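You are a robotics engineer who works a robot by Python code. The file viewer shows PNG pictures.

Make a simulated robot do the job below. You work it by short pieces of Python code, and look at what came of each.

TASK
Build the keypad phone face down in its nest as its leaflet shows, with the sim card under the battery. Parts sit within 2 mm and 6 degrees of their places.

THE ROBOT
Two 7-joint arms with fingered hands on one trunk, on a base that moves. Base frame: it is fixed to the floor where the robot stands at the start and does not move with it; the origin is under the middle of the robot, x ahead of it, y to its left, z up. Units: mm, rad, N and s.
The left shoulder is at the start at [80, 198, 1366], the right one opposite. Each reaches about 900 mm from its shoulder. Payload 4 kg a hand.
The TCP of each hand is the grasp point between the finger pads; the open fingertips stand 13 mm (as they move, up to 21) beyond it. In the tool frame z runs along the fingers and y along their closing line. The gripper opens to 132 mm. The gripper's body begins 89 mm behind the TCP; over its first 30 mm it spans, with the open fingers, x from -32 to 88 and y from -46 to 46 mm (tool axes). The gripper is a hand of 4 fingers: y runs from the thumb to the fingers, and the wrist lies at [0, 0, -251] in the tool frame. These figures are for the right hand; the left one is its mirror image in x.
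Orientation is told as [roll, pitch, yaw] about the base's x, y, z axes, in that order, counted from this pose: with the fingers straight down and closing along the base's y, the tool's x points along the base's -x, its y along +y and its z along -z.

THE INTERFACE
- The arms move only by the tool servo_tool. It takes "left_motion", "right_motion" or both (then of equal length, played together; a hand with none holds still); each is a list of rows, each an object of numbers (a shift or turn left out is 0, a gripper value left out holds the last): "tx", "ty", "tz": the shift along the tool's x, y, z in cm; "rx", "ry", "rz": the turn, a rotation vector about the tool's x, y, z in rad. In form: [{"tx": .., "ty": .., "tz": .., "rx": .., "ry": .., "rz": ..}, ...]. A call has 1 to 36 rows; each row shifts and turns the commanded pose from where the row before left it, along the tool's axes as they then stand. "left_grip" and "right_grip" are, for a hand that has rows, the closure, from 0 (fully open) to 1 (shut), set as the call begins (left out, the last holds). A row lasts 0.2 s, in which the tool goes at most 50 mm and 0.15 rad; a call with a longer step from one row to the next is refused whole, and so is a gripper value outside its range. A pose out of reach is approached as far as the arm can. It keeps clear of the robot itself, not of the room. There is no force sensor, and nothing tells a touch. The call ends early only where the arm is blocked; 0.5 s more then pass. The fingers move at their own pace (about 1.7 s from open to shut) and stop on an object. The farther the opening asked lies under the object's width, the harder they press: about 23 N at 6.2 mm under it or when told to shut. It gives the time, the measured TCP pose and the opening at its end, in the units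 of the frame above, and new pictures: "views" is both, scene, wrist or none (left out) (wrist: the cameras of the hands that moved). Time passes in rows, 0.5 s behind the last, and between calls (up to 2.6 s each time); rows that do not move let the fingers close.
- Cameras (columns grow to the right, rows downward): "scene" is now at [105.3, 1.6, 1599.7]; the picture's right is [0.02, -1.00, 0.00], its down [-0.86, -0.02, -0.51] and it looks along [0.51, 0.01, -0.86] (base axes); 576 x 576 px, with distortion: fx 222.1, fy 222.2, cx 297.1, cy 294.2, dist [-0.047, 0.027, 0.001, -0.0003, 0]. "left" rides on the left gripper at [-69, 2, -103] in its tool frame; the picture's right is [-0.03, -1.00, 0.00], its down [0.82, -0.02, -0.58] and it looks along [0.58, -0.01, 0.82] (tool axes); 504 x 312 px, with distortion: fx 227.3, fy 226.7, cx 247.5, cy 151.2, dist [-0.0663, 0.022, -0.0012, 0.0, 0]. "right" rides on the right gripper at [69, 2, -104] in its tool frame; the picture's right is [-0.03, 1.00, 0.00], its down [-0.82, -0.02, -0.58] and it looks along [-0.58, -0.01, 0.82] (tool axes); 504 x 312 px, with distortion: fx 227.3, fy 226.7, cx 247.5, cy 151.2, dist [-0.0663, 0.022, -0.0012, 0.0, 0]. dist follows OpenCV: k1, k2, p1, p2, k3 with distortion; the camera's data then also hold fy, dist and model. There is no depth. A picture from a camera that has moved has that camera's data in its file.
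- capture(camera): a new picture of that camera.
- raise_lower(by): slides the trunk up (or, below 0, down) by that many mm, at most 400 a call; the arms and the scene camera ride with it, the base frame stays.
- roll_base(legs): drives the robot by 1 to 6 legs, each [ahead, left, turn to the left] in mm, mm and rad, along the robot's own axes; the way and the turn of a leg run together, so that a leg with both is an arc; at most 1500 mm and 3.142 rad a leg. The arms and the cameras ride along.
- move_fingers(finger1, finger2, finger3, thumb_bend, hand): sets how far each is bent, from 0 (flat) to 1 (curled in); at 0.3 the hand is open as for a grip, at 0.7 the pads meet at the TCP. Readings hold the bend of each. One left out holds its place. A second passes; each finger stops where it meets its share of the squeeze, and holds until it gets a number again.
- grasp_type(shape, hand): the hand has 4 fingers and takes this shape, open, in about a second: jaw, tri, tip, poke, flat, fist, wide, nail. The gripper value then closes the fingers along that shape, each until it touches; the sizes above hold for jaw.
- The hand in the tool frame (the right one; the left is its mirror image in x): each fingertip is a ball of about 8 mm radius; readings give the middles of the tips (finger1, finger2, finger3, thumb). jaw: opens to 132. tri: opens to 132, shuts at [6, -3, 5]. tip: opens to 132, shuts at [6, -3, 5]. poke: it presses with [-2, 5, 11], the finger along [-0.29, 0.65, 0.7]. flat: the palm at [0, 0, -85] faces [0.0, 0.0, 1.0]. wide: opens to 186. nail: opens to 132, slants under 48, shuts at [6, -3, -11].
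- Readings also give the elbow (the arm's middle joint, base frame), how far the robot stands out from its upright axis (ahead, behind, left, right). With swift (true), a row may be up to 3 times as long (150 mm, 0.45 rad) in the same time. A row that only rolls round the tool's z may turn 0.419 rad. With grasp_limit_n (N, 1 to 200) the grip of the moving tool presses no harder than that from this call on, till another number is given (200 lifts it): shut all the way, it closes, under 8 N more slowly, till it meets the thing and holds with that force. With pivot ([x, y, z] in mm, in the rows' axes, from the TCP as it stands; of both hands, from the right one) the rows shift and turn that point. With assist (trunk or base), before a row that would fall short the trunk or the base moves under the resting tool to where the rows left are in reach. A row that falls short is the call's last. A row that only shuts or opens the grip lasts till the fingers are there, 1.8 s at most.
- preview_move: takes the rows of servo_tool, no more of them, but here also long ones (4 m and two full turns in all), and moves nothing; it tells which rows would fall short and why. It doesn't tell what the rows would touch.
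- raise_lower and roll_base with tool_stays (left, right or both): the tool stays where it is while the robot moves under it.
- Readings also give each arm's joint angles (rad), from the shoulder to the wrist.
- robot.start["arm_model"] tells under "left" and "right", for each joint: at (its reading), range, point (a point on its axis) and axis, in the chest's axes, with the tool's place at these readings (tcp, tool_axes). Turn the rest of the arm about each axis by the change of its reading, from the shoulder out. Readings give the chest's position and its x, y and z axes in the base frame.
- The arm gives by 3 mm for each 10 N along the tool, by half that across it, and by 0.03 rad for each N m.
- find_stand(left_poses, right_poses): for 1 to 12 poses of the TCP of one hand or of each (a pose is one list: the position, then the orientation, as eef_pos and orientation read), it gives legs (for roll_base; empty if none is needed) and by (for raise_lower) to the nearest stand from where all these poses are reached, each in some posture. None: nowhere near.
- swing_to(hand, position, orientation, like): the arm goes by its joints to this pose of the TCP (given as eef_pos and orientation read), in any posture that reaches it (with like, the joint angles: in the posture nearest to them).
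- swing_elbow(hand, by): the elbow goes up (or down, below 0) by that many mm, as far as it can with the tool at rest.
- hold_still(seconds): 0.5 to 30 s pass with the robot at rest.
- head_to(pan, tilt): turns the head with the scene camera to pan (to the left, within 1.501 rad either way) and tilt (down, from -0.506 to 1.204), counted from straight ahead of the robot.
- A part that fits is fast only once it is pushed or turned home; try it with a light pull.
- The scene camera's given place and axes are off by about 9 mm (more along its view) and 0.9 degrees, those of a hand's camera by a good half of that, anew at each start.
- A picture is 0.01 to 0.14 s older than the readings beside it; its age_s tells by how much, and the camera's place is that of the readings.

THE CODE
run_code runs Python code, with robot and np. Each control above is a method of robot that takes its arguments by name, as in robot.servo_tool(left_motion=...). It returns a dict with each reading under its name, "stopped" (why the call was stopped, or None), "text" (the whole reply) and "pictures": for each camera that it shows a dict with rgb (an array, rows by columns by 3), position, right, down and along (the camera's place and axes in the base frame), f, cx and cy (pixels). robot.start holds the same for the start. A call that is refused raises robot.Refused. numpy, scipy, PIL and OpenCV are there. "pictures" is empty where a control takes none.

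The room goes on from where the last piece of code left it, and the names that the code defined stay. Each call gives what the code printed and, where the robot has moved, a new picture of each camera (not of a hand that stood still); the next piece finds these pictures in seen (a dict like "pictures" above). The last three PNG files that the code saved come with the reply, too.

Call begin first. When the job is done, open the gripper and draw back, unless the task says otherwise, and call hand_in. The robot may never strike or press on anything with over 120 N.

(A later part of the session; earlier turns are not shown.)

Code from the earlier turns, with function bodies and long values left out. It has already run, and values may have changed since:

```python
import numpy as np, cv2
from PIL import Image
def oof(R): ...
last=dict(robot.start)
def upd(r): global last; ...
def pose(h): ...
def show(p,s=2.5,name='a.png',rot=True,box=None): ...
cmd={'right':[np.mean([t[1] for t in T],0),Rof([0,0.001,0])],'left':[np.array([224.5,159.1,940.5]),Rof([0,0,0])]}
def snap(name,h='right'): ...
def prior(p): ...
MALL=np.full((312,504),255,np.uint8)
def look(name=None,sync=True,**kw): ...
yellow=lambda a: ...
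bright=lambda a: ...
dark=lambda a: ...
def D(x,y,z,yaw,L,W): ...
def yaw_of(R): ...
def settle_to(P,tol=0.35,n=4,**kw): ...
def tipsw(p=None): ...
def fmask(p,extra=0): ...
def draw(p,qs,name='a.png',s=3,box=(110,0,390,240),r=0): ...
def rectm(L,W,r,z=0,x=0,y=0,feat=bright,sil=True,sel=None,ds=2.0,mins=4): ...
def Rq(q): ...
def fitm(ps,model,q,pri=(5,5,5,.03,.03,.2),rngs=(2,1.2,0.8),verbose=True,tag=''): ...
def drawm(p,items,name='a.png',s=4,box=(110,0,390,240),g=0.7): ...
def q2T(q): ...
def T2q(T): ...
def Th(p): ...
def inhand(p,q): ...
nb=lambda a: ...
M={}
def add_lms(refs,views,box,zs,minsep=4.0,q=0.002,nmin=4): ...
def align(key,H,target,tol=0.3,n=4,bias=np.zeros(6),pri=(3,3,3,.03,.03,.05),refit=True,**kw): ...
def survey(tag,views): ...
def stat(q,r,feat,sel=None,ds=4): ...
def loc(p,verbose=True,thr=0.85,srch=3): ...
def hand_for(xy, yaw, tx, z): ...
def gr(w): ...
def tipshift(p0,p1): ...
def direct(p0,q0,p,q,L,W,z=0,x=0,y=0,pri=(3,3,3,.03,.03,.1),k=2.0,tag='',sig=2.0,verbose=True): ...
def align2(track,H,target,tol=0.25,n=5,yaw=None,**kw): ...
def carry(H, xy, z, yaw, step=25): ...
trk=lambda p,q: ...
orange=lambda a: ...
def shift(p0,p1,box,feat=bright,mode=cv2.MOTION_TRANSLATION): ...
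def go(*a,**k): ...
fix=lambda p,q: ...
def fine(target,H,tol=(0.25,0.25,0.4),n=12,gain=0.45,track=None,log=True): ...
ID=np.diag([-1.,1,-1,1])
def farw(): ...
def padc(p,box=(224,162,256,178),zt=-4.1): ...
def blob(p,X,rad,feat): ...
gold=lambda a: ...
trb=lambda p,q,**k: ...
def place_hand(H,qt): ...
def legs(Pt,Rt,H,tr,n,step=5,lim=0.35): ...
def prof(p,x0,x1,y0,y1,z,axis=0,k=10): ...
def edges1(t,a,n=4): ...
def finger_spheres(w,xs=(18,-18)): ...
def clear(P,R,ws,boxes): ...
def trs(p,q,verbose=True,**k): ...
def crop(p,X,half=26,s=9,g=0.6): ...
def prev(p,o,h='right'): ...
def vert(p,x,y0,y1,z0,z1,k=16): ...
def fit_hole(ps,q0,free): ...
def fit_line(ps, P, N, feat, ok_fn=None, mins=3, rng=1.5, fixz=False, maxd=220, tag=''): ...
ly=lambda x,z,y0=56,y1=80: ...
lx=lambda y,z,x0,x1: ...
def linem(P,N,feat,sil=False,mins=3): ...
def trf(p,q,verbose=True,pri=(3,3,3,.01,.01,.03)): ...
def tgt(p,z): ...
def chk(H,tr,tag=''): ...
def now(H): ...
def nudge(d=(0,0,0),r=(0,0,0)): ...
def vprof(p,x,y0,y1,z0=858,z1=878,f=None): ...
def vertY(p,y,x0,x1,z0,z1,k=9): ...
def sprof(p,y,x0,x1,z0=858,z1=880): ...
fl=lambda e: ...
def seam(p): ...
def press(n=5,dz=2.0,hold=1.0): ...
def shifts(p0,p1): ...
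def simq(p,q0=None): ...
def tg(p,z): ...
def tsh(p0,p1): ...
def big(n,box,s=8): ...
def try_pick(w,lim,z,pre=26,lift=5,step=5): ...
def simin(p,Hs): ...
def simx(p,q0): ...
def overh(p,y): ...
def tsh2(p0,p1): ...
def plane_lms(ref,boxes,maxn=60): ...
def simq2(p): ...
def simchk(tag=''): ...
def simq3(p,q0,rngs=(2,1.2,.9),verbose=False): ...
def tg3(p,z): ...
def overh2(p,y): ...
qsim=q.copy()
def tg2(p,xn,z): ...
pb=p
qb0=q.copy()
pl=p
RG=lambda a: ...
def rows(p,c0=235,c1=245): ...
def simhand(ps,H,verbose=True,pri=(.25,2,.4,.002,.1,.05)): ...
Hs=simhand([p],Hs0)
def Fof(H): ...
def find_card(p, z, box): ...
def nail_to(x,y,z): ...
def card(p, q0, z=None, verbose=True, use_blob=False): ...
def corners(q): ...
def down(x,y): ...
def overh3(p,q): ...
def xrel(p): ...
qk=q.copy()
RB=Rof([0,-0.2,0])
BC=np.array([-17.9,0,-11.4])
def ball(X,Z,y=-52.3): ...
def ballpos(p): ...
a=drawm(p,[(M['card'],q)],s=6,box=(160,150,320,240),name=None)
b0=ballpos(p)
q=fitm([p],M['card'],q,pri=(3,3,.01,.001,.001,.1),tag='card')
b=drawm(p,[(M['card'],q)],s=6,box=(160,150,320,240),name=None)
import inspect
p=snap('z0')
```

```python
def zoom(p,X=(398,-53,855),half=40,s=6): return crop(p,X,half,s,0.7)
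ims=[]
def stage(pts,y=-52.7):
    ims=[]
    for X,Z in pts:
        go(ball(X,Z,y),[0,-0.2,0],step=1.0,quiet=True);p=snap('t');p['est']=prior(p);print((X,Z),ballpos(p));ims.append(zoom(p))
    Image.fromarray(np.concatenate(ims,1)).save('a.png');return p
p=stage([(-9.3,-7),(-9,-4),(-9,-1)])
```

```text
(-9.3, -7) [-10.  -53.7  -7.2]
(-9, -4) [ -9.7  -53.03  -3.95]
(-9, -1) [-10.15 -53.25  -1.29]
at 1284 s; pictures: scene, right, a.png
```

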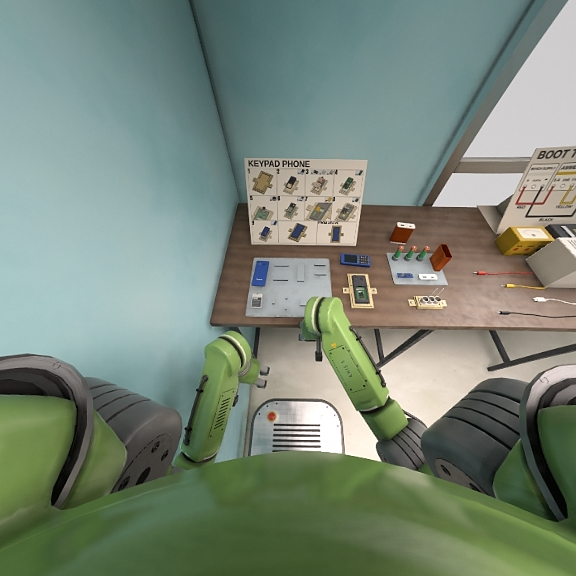

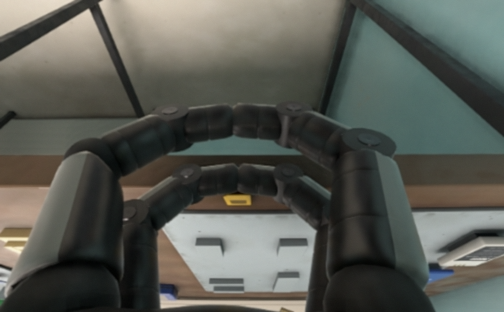

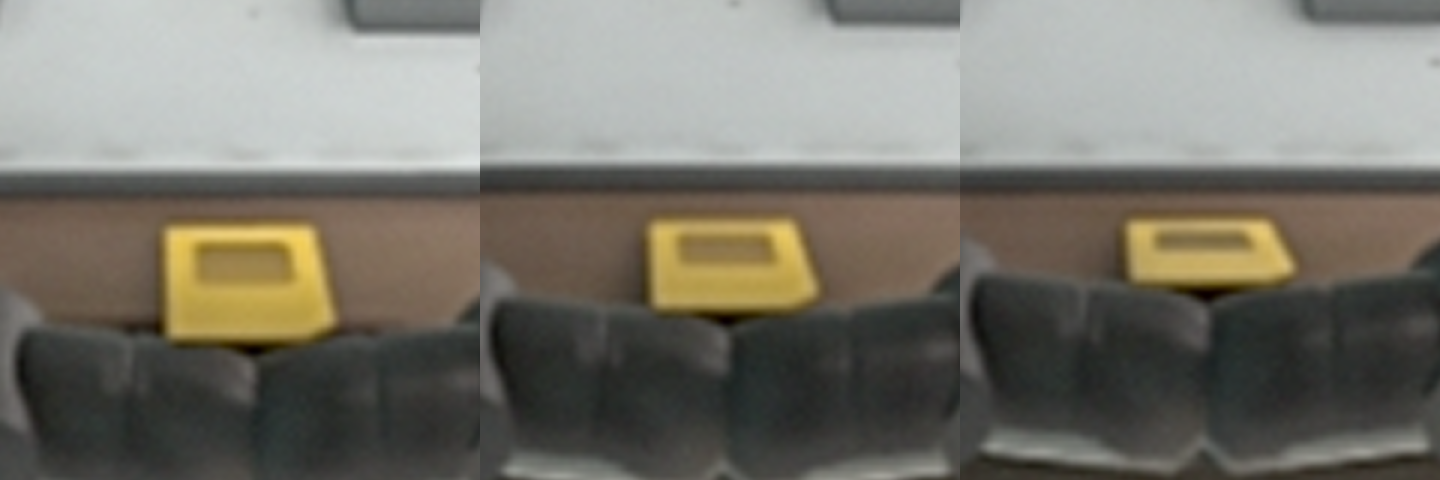

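```python
p=stage([(-8.3,2),(-7.6,5),(-6.3,8)])
```

```text
(-8.3, 2) [ -9.05 -53.29   0.56]
(-7.6, 5) [ -8.1  -53.48   4.15]
(-6.3, 8) [ -7.99 -53.07   7.93]
at 1289 s; pictures: scene, right, a.png
```

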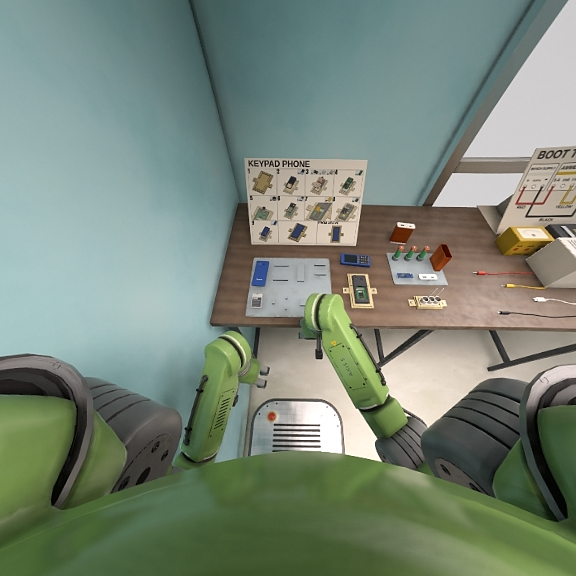

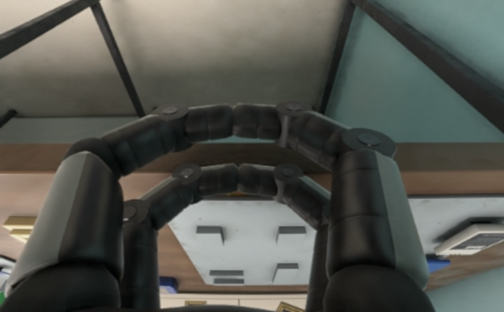

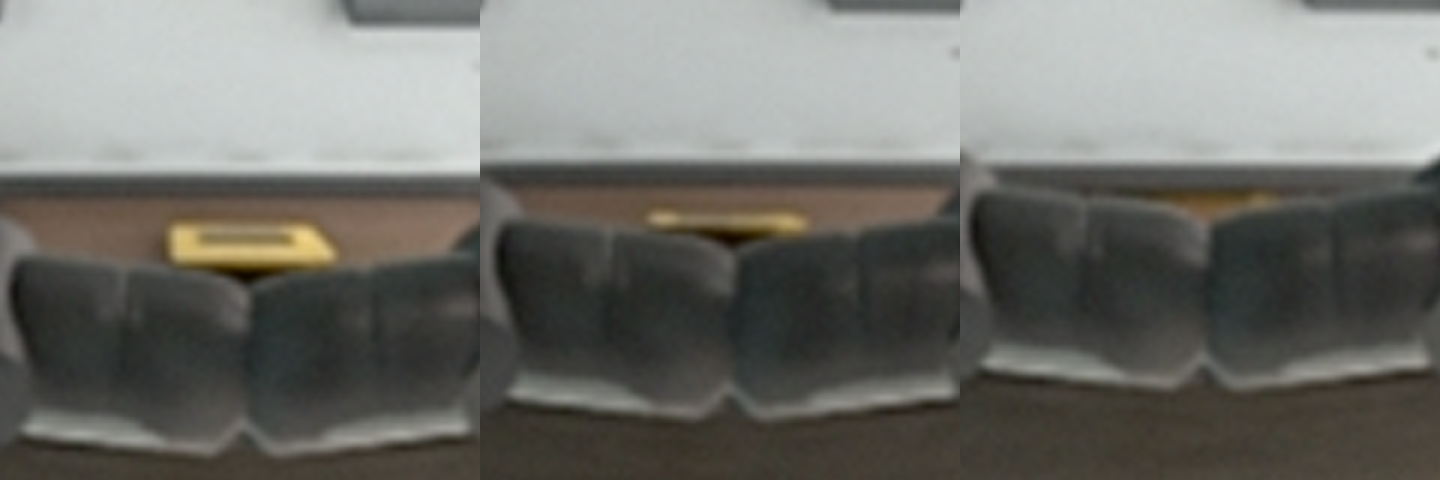

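```python
p=stage([(-4,10.5),(0,12),(4,12.5)])
```

```text
(-4, 10.5) [ -5.34 -51.95  10.67]
(0, 12) [ -1.39 -52.93  11.43]
(4, 12.5) [  2.89 -53.4   12.59]
at 1294 s; pictures: scene, right, a.png
```

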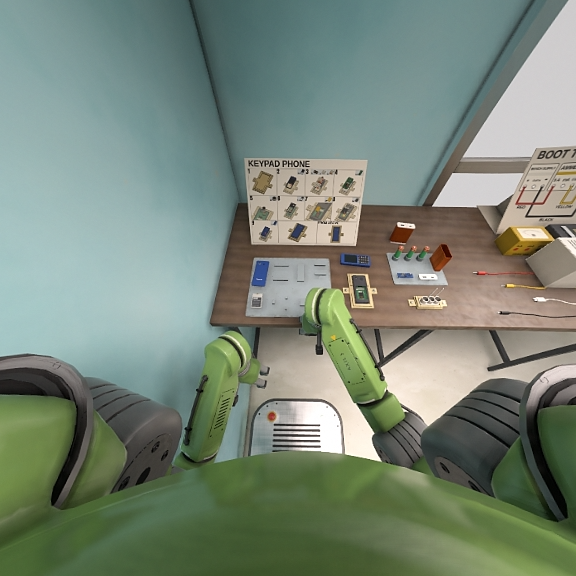

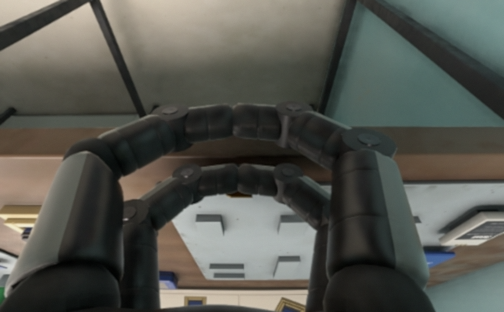

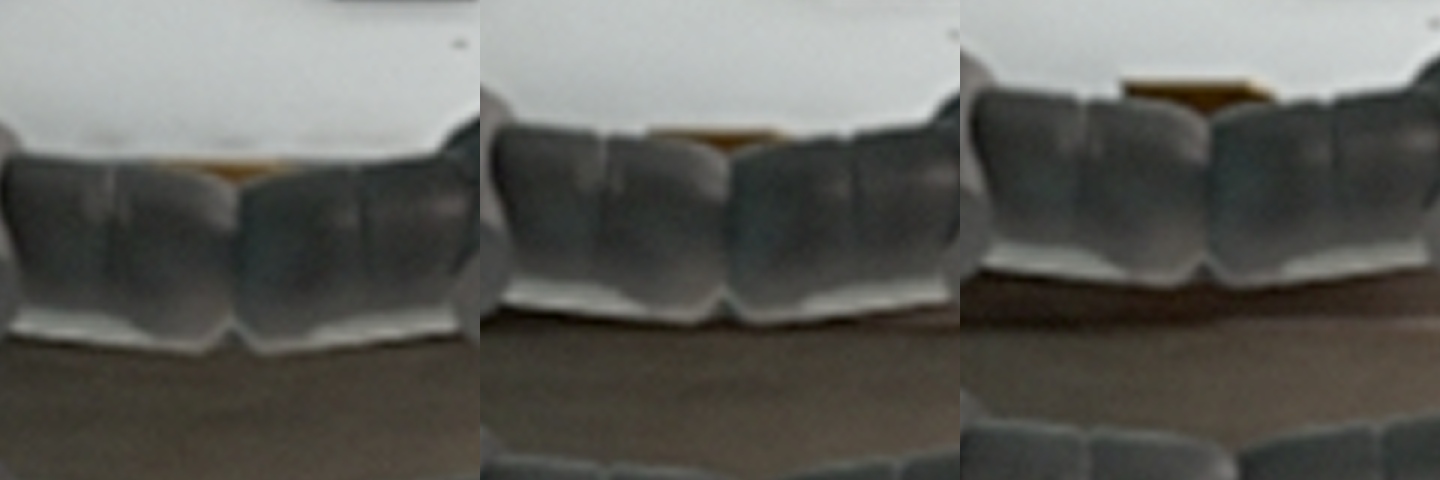

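```python
p=stage([(7,13),(10,13),(12.5,13)])
```

```text
(7, 13) [  6.57 -51.98  11.84]
(10, 13) [  9.23 -54.49  11.81]
(12.5, 13) [ 12.01 -53.2   12.48]
at 1298 s; pictures: scene, right, a.png
```

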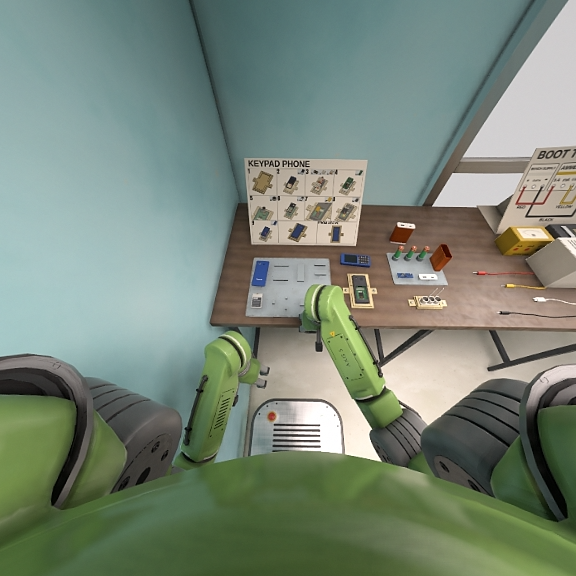

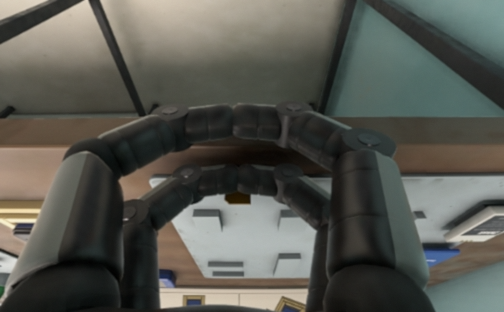

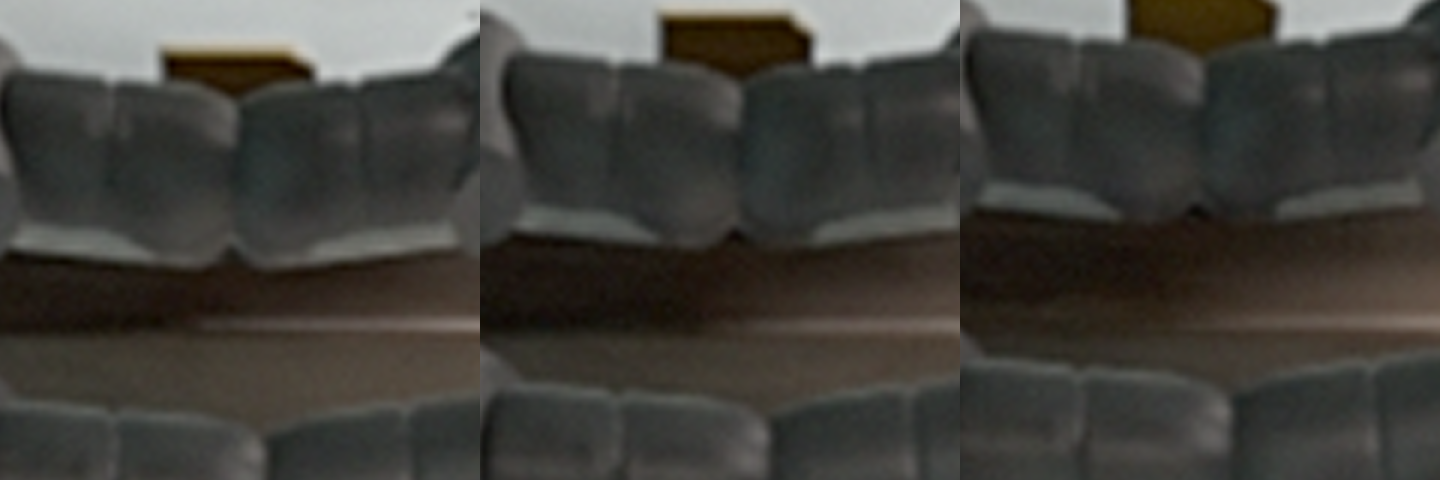

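```python
def zoom(p,X=(415,-53,862),half=50,s=5): return crop(p,X,half,s,0.6)
p=stage([(14.5,14),(16.5,14.5)])
```

```text
(14.5, 14) [ 12.98 -53.04  13.42]
(16.5, 14.5) [ 16.4  -52.56  13.3 ]
at 1301 s; pictures: scene, right, a.png
```

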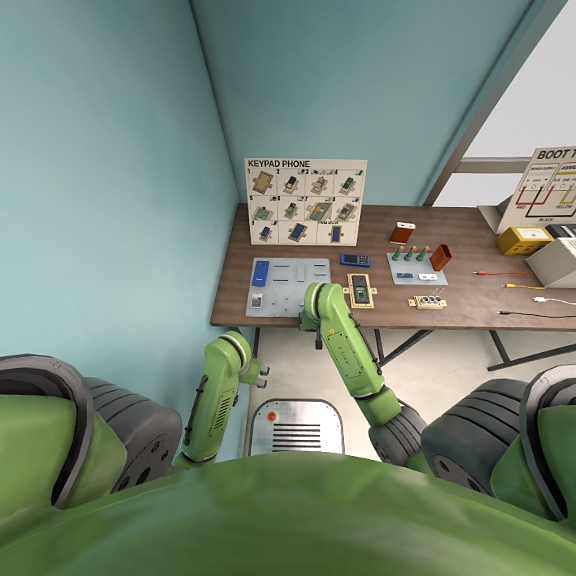

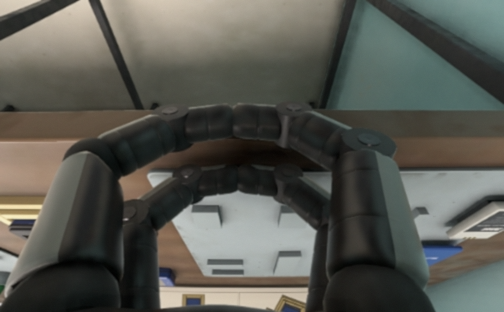

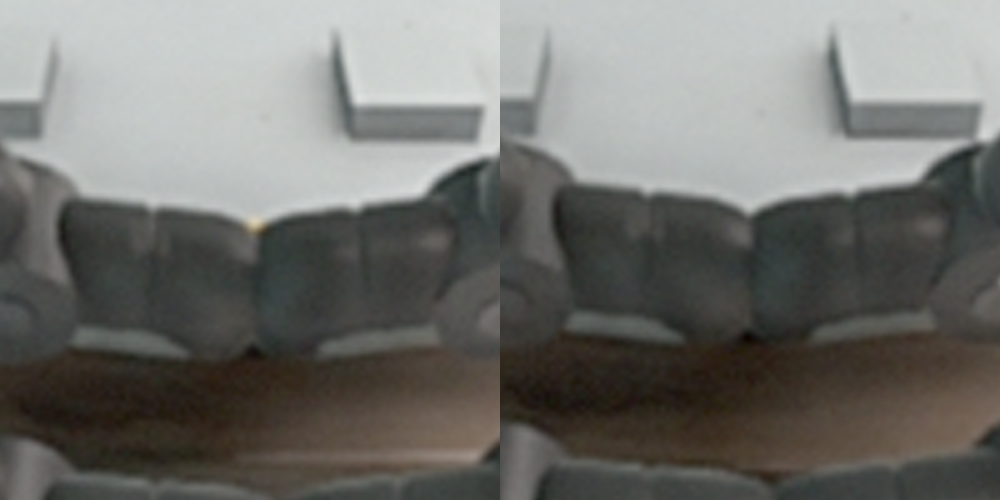

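```python
go(ball(14,24),[0,-0.2,0],step=2,quiet=True)
go(ball(-15,32),[0,-0.2,0],step=5,quiet=True)
p=snap('t');p['est']=prior(p);Image.fromarray(zoom(p,(420,-53,855),45,9)).save('a.png')
```

```text
at 1305 s; pictures: scene, right, a.png
```

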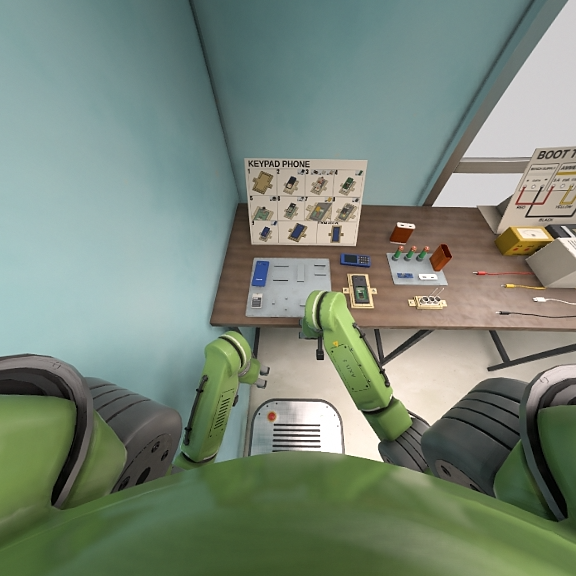

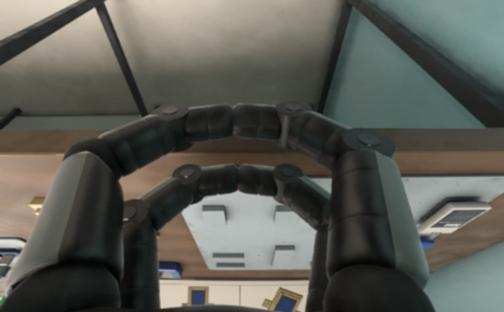

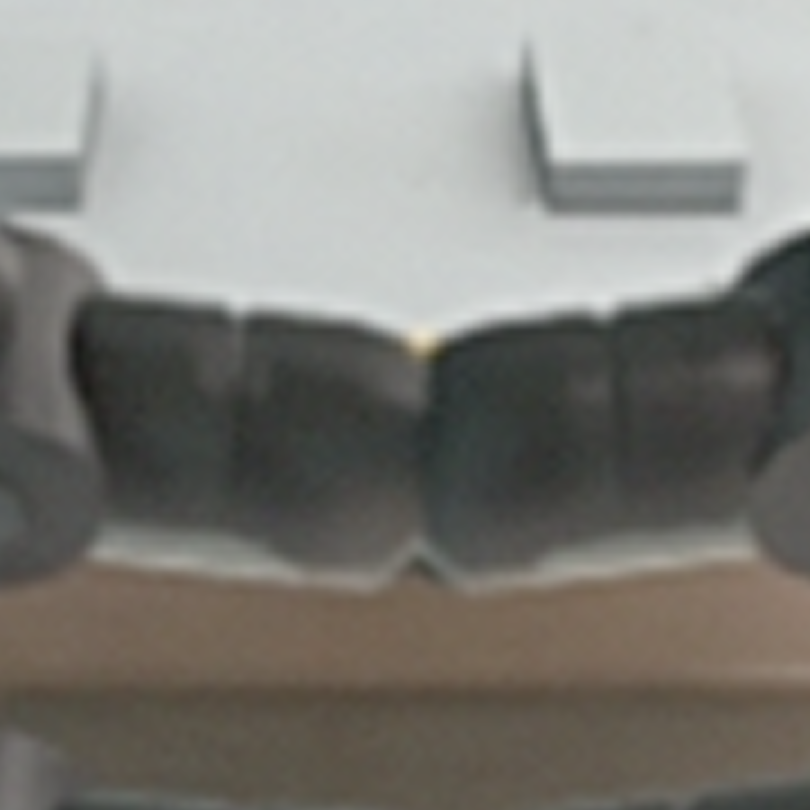

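```python
go([390,-53,885],[0,0,0],step=6,quiet=True)
go(grip=gr(60),d=[0,0,0],quiet=True);upd(robot.hold_still(seconds=0.6))
p=look();Image.fromarray(zoom(p,(420,-53,855),45,9)).save('a.png')
import inspect
```

```text
loc v535 (12, 5) med 0.39 0.06 P [389.72 -52.9  884.44] o [0.0011, -0.001, 0.0023] dr [0.56 0.1  0.68] sd [0.28 0.14 0.26]
at 1309 s; pictures: scene, right, a.png
```

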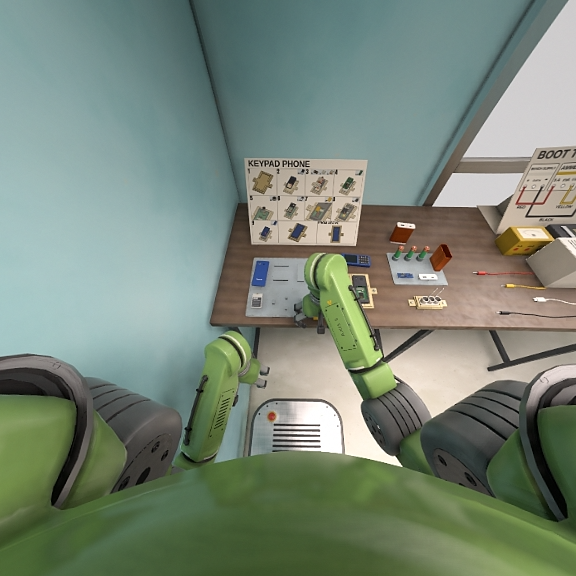

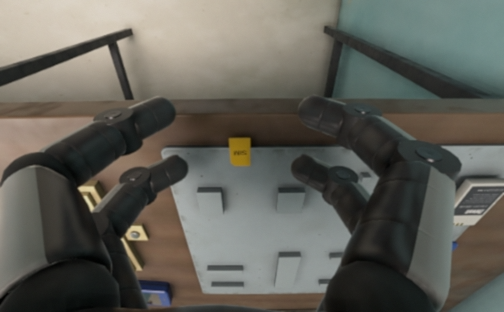

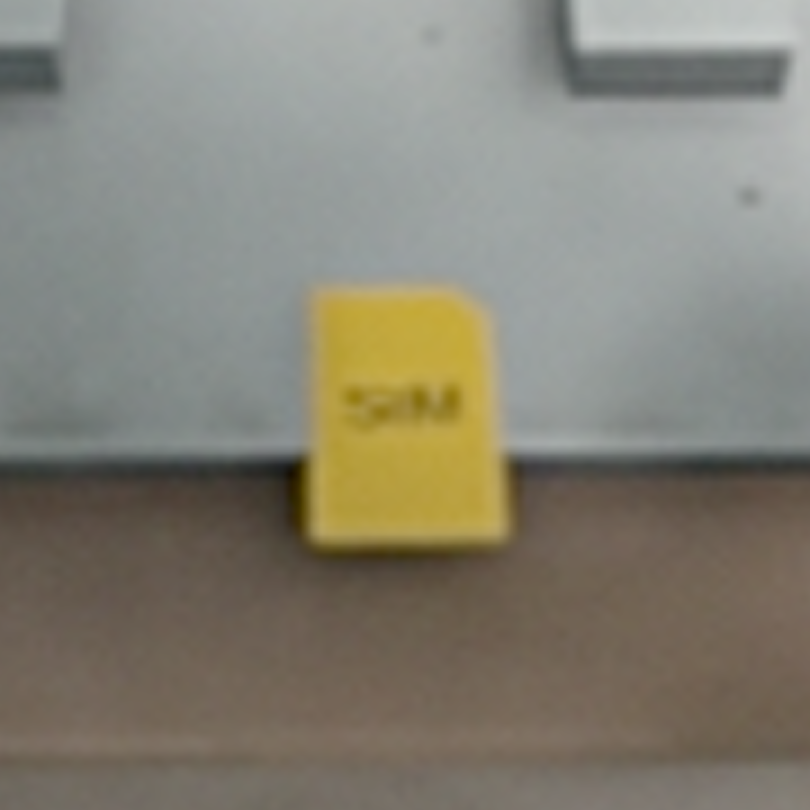

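```python
print('old qsim',qsim[:3],np.degrees(qsim[3:]))
q=simq3(p,[419,-54,qsim[2],0,0,0],rngs=(3,2,1.2,.9),verbose=True)
overh2(p,q[1])
go([392,-54,868],[0,0,0],step=6,quiet=True)
p=look();q=simq3(p,q,verbose=True);overh2(p,q[1]);drawm(p,[(M['sim'],q)],box=(180,120,320,220),s=7)
print(Hs)
```

```text
old qsim [418.33 -57.07 855.2 ] [0.   0.   0.29]
sim [416.97 -53.36 855.2    0.     0.     0.12] sd [0.06 0.07 0.01 0.06 0.06 0.68] n 24 med 0.13
sim end 405.6 mat 414.1 overhang 8.5
loc v536 (12, 7) med 0.19 0.07 P [392.47 -53.78 868.21] o [0.0011, -0.0008, 0.0018] dr [0.27 0.26 0.66] sd [0.24 0.11 0.2 ]
sim [417.01 -53.37 855.2    0.     0.     0.72] sd [0.06 0.07 0.01 0.06 0.06 0.66] n 24 med 0.12
sim end 405.7 mat 414.4 overhang 8.7
[[ -1.    -0.01   0.03 -27.16]
 [ -0.01   1.     0.    -0.06]
 [ -0.03  -0.    -1.    -5.89]
 [  0.     0.     0.     1.  ]]
at 1311 s; pictures: scene, right, a.png
```

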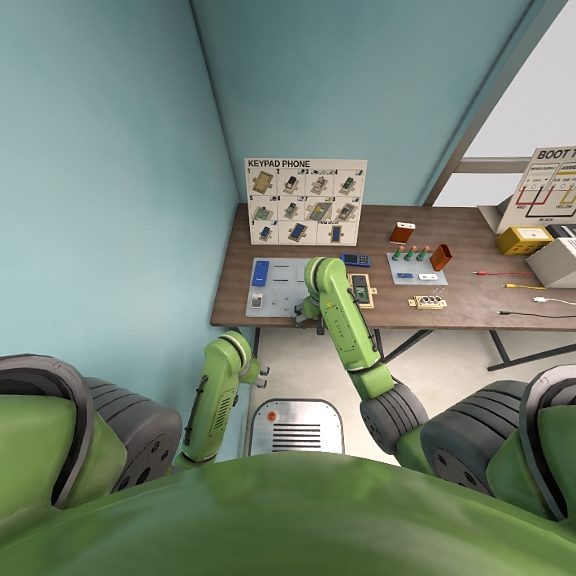

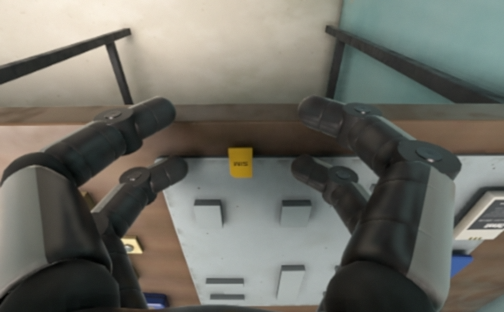

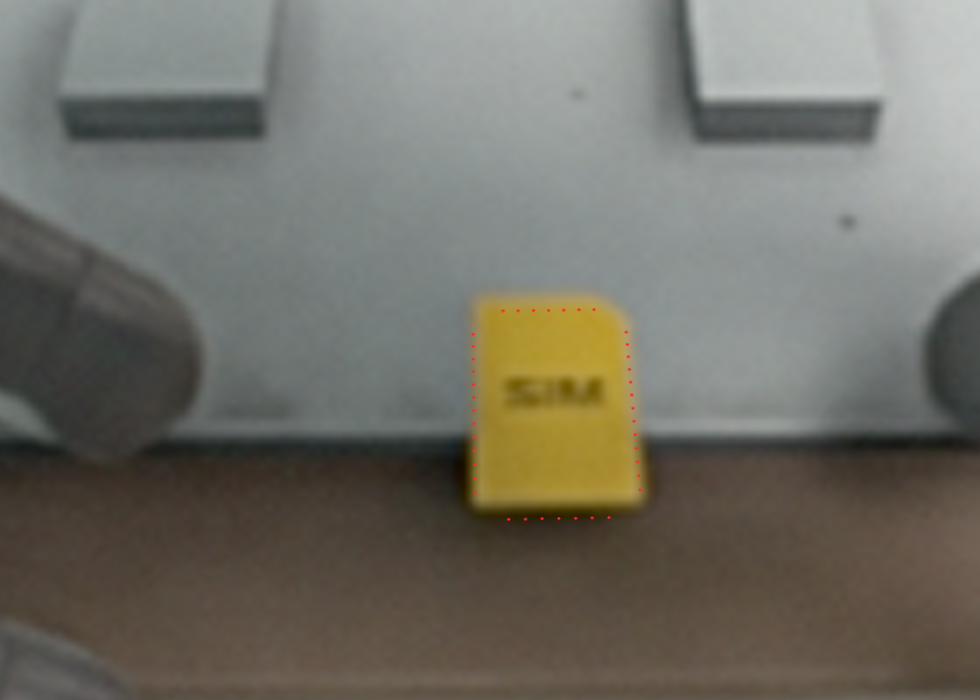

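```python
qsim=q.copy();qsim[0]=418.2;qsim[5]=np.radians(0.4)
for pt,pos in [(0.43,[468.5,-212.35,877]),(0.43,[468.5,-212.35,892]),(0.5,[469,-212.35,880])]:
    print(pt,pos,prev(pos,[0,pt,0])[:400]);print()
print(last['right_joints'] if 'right_joints' in last else list(last.keys()))
print([ (j['range']) for j in robot.start['arm_model']['right']['joints']] if 'joints' in robot.start['arm_model']['right'] else robot.start['arm_model']['right'].keys())
```

```text
0.43 [468.5, -212.35, 877] every row is in reach
right fingertips at the last pose, as now bent (base frame): [[452.0, -175.0, 886.0], [485.0, -175.0, 871.0], [485.0, -251.0, 871.0], [452.0, -252.0, 886.0]]

0.43 [468.5, -212.35, 892] right hand would fall short: row 6 (row 6: joint 4, 6 at its end (1 is at the shoulder); short by 4.0 mm and 0.017 rad; the last pose is in reach with the trunk moved by 50.0 mm; with assist the robot looks for a place from which the rows are in reach)
right fingertips at the last pose, as now bent (base frame): [[452.0, -175.0, 901.0], [485.0, -175.0, 886.0], [485.0, -251.0, 886.0], [452.0, -252.

0.5 [469, -212.35, 880] right hand would fall short: row 6 (row 6: joint 4, 6 at its end (1 is at the shoulder); short by 16.0 mm and 0.052 rad; the last pose is in reach with the trunk moved by 50.0 mm; with assist the robot looks for a place from which the rows are in reach)
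right fingertips at the last pose, as now bent (base frame): [[453.0, -175.0, 890.0], [485.0, -175.0, 873.0], [485.0, -251.0, 873.0], [453.0, -252

['stopped', 'text', 'clock', 'left_eef_pos', 'left_orientation', 'left_width', 'left_shape', 'left_bend', 'left_fingertips', 'left_joint angles', 'left_elbow', 'right_eef_pos', 'right_orientation', 'right_width', 'right_shape', 'right_bend', 'right_fingertips', 'right_joint angles', 'right_elbow', 'trunk travel left (down, up)', 'robot x, y, heading', 'stands out', 'chest position', 'chest axes', 'head pan, tilt', 'pictures']
dict_keys(['at', 'range', 'point', 'axis', 'slides', 'tcp', 'tool_axes'])
at 1311 s; pictures: scene
```

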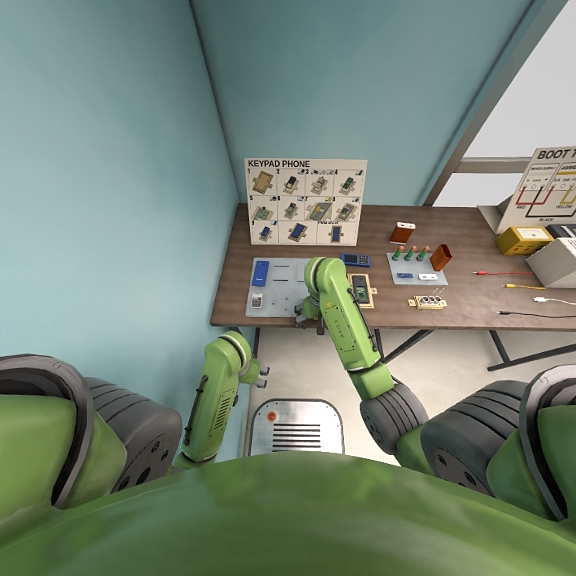

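```python
print(last['chest position'],last['trunk travel left (down, up)'])
upd(robot.raise_lower(by=55));upd(robot.hold_still(seconds=0.5))
print(last['chest position'],pose('right')[0],pose('left')[0])
cmd['right']=list(pose('right'));cmd['left']=list(pose('left'))
go([392,-54,868],[0,0,0],step=10)
p=look();q=simq3(p,q,verbose=True);overh2(p,q[1])
for pt,pos in [(0.43,[468.5,-212.35,877]),(0.43,[468.5,-212.35,892]),(0.5,[469,-212.35,880]),(0,[391,-53,849])]:
    print(pt,pos,prev(pos,[0,pt,0])[:200]);print()
print(last['right_joint angles'],robot.start['arm_model']['right']['range'])
```

```text
[0.2, 0.4, 1260.4] [-668.0, 172.0]
[0.9, 0.5, 1310.5] [391.5 -53.1 922.9] [233.1 151.6 859.6]
r cmd [392. -54. 868.] err [0.2 1.  0.3] mrad [-0. -1. -5.] w 60.7
loc v537 (12, 7) med 0.29 0.03 P [392.86 -54.35 868.53] o [-0.0011, -0.0005, -0.0048] dr [ 0.58 -0.23  0.28] sd [0.25 0.12 0.21]
sim [416.91 -53.28 855.2    0.     0.     0.51] sd [0.06 0.06 0.01 0.06 0.06 0.62] n 24 med 0.11
sim end 405.5 mat 413.6 overhang 8.1
0.43 [468.5, -212.35, 877] every row is in reach
right fingertips at the last pose, as now bent (base frame): [[453.0, -175.0, 886.0], [486.0, -175.0, 871.0], [486.0, -251.0, 871.0], [453.0, -252.0, 886.0]]

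0.43 [468.5, -212.35, 892] every row is in reach
right fingertips at the last pose, as now bent (base frame): [[453.0, -175.0, 901.0], [486.0, -175.0, 886.0], [486.0, -251.0, 886.0], [453.0, -252.0, 901.0]]

0.5 [469, -212.35, 880] every row is in reach
right fingertips at the last pose, as now bent (base frame): [[454.0, -175.0, 890.0], [486.0, -175.0, 873.0], [486.0, -251.0, 873.0], [454.0, -252.0, 890.0]]

0 [391, -53, 849] every row is in reach
right fingertips at the last pose, as now bent (base frame): [[373.0, -16.0, 851.0], [409.0, -15.0, 851.0], [409.0, -91.0, 851.0], [373.0, -93.0, 851.0]]

[-0.429, -0.578, 1.251, 1.203, 2.236, 2.395, 1.1] [[-1.8675, 1.8675], [-1.15192, 2.16421], [-0.45379, 1.65806], [0.03491, 2.56563], [-2.86234, 2.86234], [-2.86234, 2.86234], [-3.00197, 3.00197]]
at 1315 s; pictures: scene, left
```

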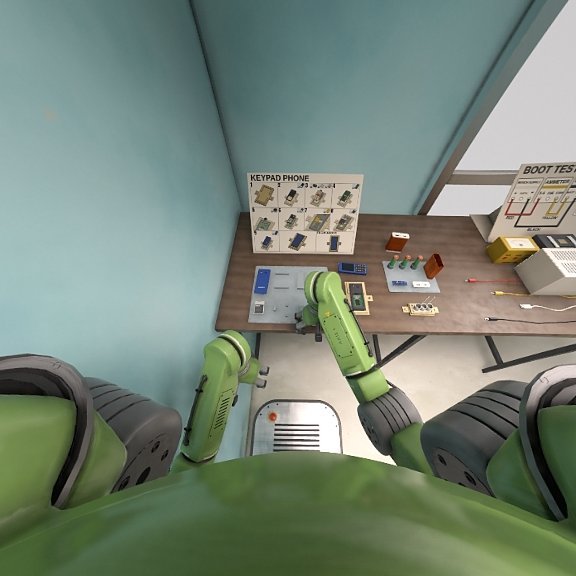

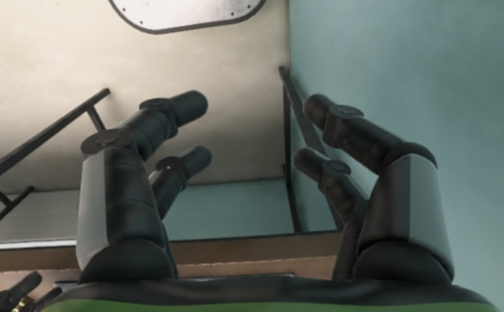

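```python
import linecache
pb_ok=pb;print(pb_ok['name'],pb_ok['est'][0],prior(pb_ok)[0],np.round(oof(pb_ok['est'][1]),4),pb_ok['tips'],qb0)
qsim[:2]=[417.6,-53.35];qsim[5]=0.008
go(hand_for((409,-53.4),0.008,-17.9,864),[0,0,0.012],quiet=True,grip=gr(15.5),grasp_limit_n=200,pad=6)
print(last['right_width'],last['right_fingertips'])
p,_,_=fine(lambda p:tg2(p,408.9,859),ID,tol=(.7,.5,.9),n=3)
p,_,_=fine(lambda p:tg2(p,408.9,853),ID,tol=(.7,.5,.9),n=4)
q=simq2(p);print(q,inhand(p,q)[:3,3],prior(p)[0],np.round(oof(p['est'][1]),4))
Image.fromarray(np.vstack([drawm(k,[],s=8,box=(175,145,305,210),name=None) for k in(pb_ok,p)])).save('a.png')
```

```text
v466 [390.97 -57.12 849.63] [391.24 -56.79 849.23] [-0.   -0.    0.01] [[ 18.   16.4 -10.8]
 [-17.6  16.3 -10.7]
 [-18.3 -16.  -11. ]
 [ 19.  -16.  -11. ]] [418.19 -57.14 855.2    0.     0.     0.01]
16.6 [[18.3, 16.8, -10.5], [-17.9, 16.7, -10.3], [-17.9, -15.9, -11.6], [18.3, -16.4, -11.2]]
    dr [-0.22 -1.13 -0.07] (9, 4)
0 err [-0.65  0.21 -4.06]  16.6
    dr [-0.22  0.37  0.3 ] (9, 4)
1 err [-0.78  0.83 -1.2 ] cmd [-0.29  0.   -3.45] got [ 0.13 -0.6  -2.86] 16.6
    dr [-0.23  0.4   0.28] (10, 3)
2 err [-0.32  0.58 -0.78] cmd [-0.35  0.37 -0.54] got [-0.46  0.22 -0.42] 16.6
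part [391.32 -54.41 859.78] [-0.03 -0.03  0.69] hand [391.32 -54.41 859.78] nlm (10, 3)
    dr [-0.19  0.39  0.26] (10, 3)
0 err [-0.35  0.62 -6.76]  16.6
    dr [ 0.38 -0.14  0.69] (9, 3)
1 err [ 0.56 -0.66 -1.56] cmd [ 0.    0.28 -5.75] got [-0.91  1.3  -5.2 ] 16.6
    dr [ 0.06  0.65 -0.07] (9, 3)
2 err [-0.13  0.1  -0.21] cmd [ 0.25 -0.3  -1.32] got [ 0.69 -0.83 -1.35] 16.6
part [391.13 -53.95 853.21] [-0.01 -0.    0.69] hand [391.13 -53.95 853.21] nlm (9, 3)
[416.72 -53.53 855.2    0.     0.     0.  ] [-25.59   0.11  -1.99] [391.08 -54.6  853.28] [-0.   -0.    0.01]
at 1321 s; pictures: scene, right, a.png
```

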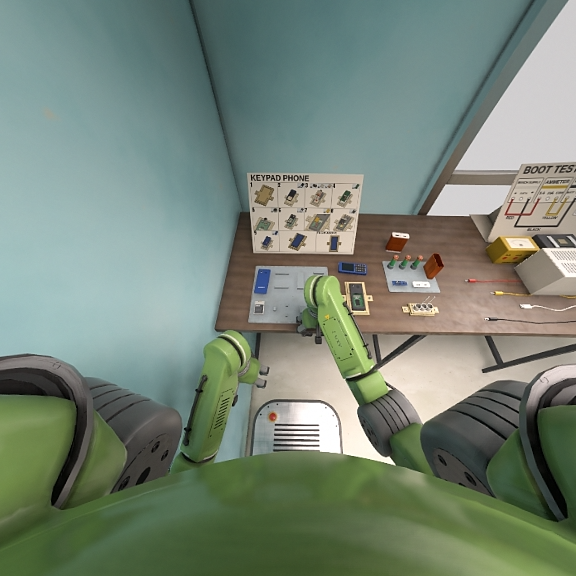

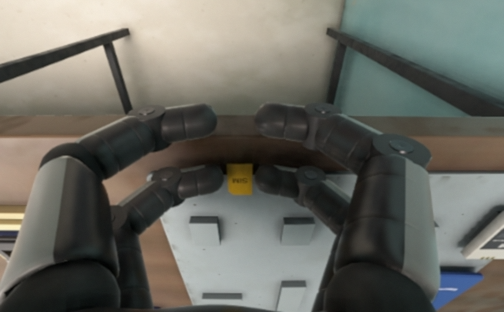

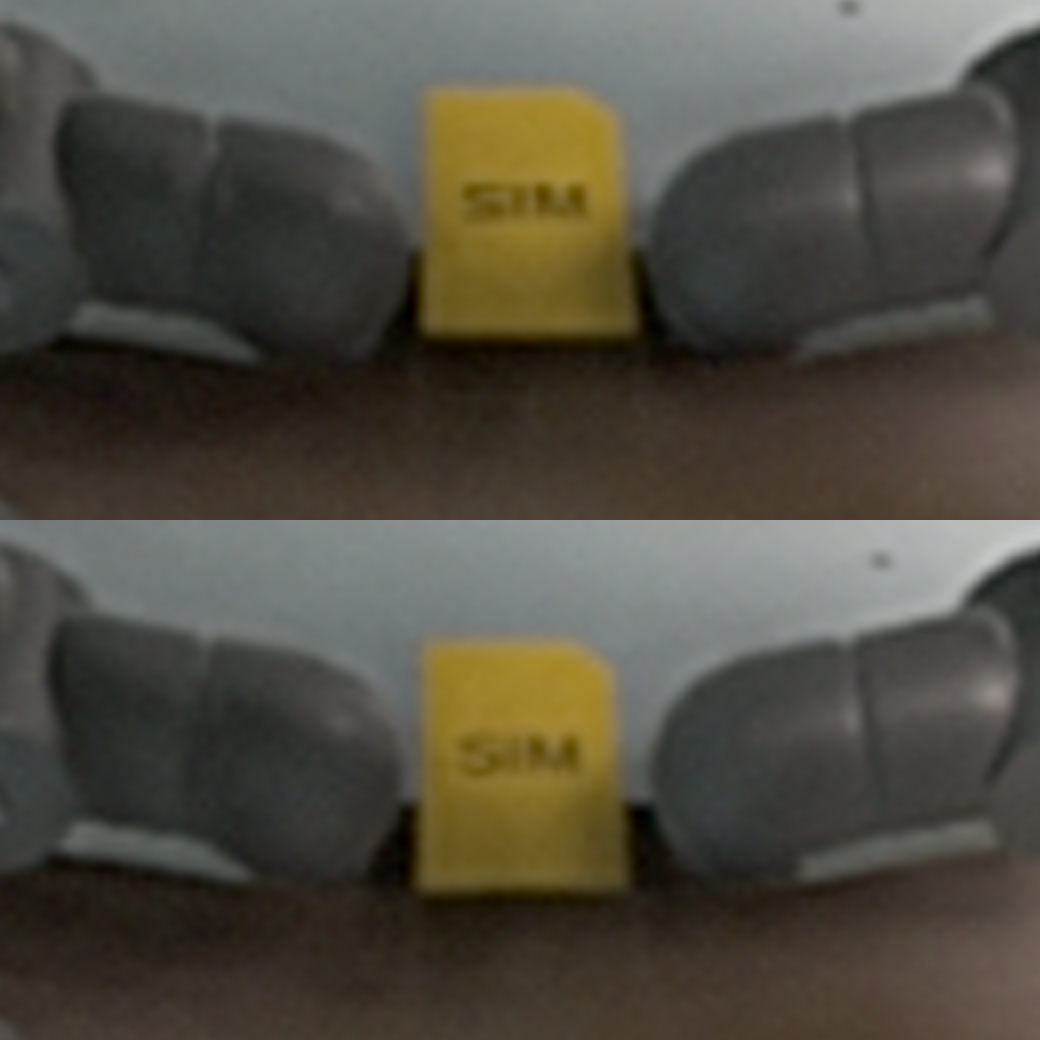

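```python
p,_,_=fine(lambda p:tg2(p,408.9,849.5),ID,tol=(.5,.5,.3),n=9,gain=0.4)
q=simq2(p);print(q,inhand(p,q)[:3,3],prior(p)[0],last['right_fingertips'])
print(rows(pb_ok),'\n',rows(p),shift(pb_ok,p,(231,165,249,197)))
Image.fromarray(np.vstack([drawm(k,[],s=8,box=(175,145,305,210),name=None) for k in(pb_ok,p)])).save('a.png')
```

```text
dr [-0.04  0.66 -0.01] (9, 3)
0 err [-0.03 -0.03 -3.77]  16.6
    dr [-0.17 -0.64  0.55] (8, 3)
1 err [ 0.46 -0.16 -1.27] cmd [ 0.    0.   -3.21] got [-0.5   0.41 -2.5 ] 16.6
    dr [0.23 0.59 0.34] (7, 3)
2 err [0.48 0.3  0.56] cmd [ 0.18  0.   -1.08] got [-0.02 -0.57 -1.84] 16.4
    dr [0.18 0.58 0.42] (8, 3)
3 err [0.43 0.29 0.54] cmd [0.19 0.   0.23] got [ 0.05 -0.01  0.03] 17.3
    dr [ 0.39 -0.02 -0.5 ] (9, 3)
4 err [ 0.32  0.15 -0.53] cmd [0.17 0.   0.21] got [0.11 0.29 1.06] 16.9
    dr [-0.19 -0.36  0.17] (7, 3)
5 err [-0.23 -0.09  0.23] cmd [ 0.13  0.   -0.21] got [ 0.55  0.05 -0.76] 17.2
part [391.23 -53.77 849.27] [-0.01  0.06  0.65] hand [391.23 -53.77 849.27] nlm (7, 3)
[417.94 -53.55 855.2    0.    -0.     0.01] [-26.71  -0.09  -5.96] [391.42 -53.41 849.09] [[18.3, 16.8, -10.5], [-17.9, 16.7, -10.3], [-18.1, -15.8, -10.7], [18.3, -16.4, -11.2]]
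[(160.4, -3), (167.7, 23), (179.5, 4), (182.2, -13), (184.4, 4), (186.5, 22), (198.6, -10)] 
 [(168.4, 24), (175.5, 4), (178.5, 3), (182.5, -12), (184.8, 4), (187.4, 17), (199.0, -7)] [0.21 0.6  1.  ]
at 1326 s; pictures: scene, right, a.png
```

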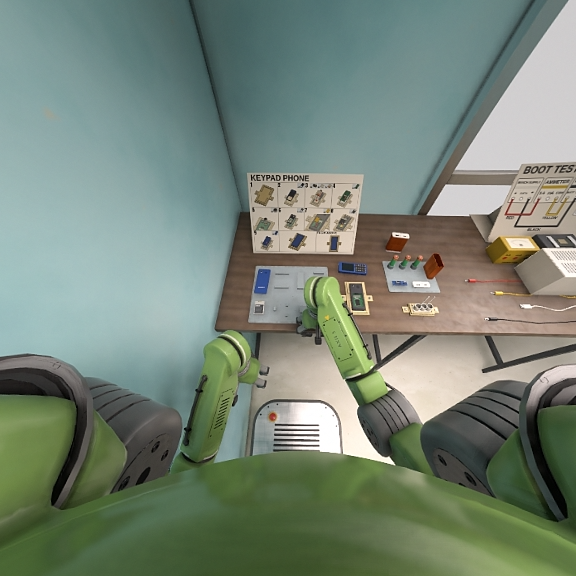

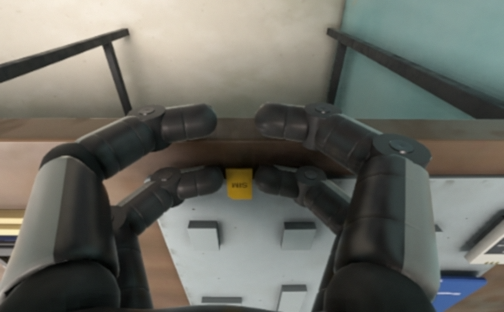

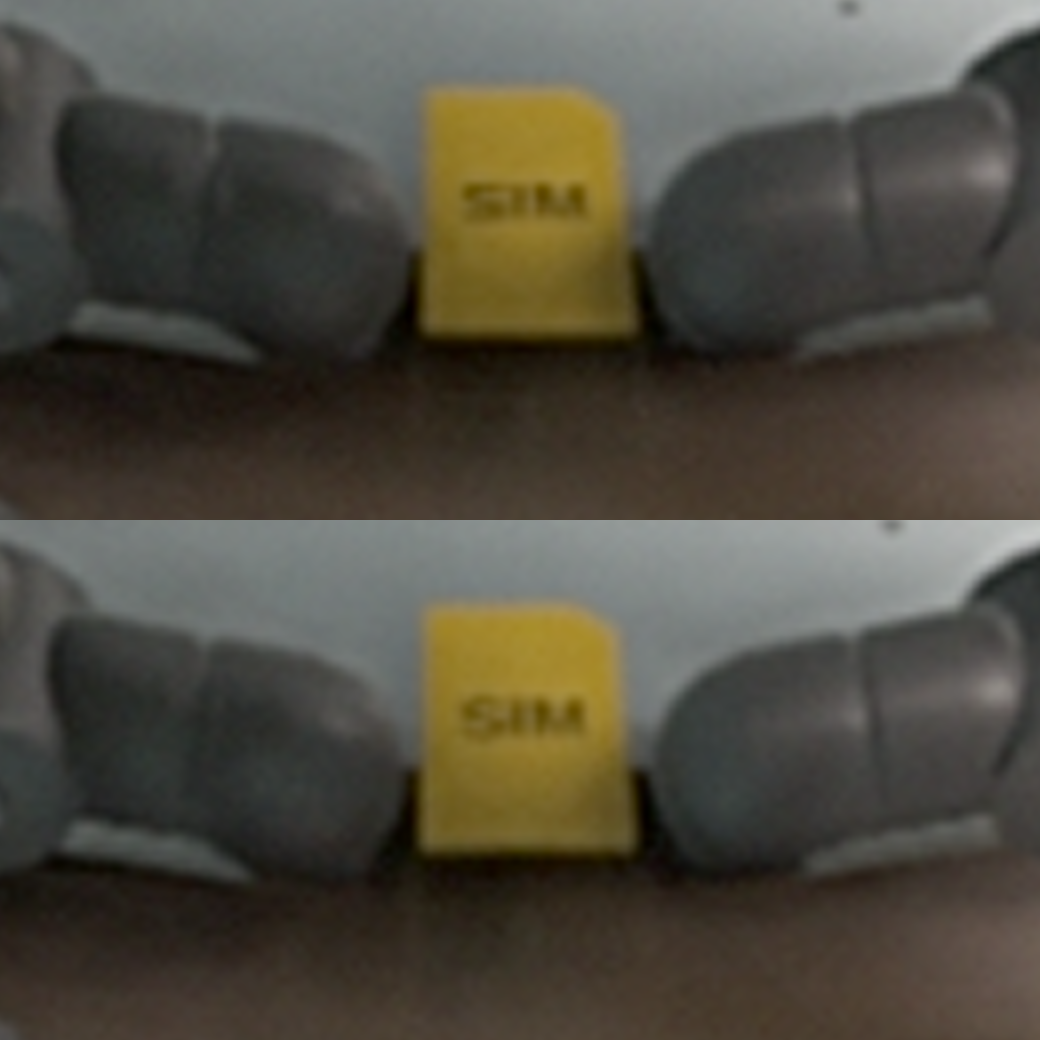

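```python
pb=p;qb0=q.copy()
go(d=[0,0,0],grip=gr(3.8),pad=12,grasp_limit_n=2.5);print(last['right_fingertips'])
pg=look()
go(d=[0,0,5],step=1.5);print(last['right_fingertips'])
p=look();print(shift(pg,p,(233,176,247,192)),shift(pl,p,(233,176,247,192)));print(rows(pg),'\n',rows(p),'\n',rows(pl))
Image.fromarray(np.vstack([drawm(k,[],s=8,box=(175,155,305,210),name=None) for k in(pg,p,pl)])).save('a.png')
```

```text
r cmd [391.23 -53.77 849.27] err [ 0.17  0.27 -0.37] mrad [-1. -2.  1.] w 7.8
[[17.5, 8.7, -12.0], [-18.3, 11.7, -10.6], [-18.1, -12.0, -10.9], [18.4, -10.5, -11.5]]
loc v550 (8, 2) med 0.23 0.07 P [391.02 -53.68 849.57] o [-0.0001, 0.0001, 0.0116] dr [-0.3  -0.27  0.09] sd [0.3  0.12 0.22]
r cmd [391.02 -53.68 854.57] err [-0.72 -0.92 -2.17] mrad [-1. -0.  0.] w 7.7
[[17.5, 8.7, -12.0], [-18.3, 11.7, -10.6], [-18.1, -12.0, -10.9], [18.4, -10.5, -11.5]]
loc v551 (9, 3) med 0.19 0.06 P [391.43 -54.22 853.71] o [-0.0007, -0.0008, 0.012] dr [0.97 1.22 0.7 ] sd [0.28 0.11 0.21]
[-0.39 -0.95  0.98] [-0.71  0.38  0.99]
[(167.7, 14), (177.5, 5), (180.2, 5), (182.8, -8), (185.5, 7), (187.8, 14), (200.8, -6)] 
 [(167.4, 17), (177.6, 7), (179.1, 6), (182.3, -10), (184.5, 7), (186.5, 19), (194.2, 4)] 
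 [(166.6, 25), (168.8, -10), (176.8, 6), (179.0, 6), (181.6, -9), (186.4, 17), (197.3, 5)]
at 1332 s; pictures: scene, right, a.png
```

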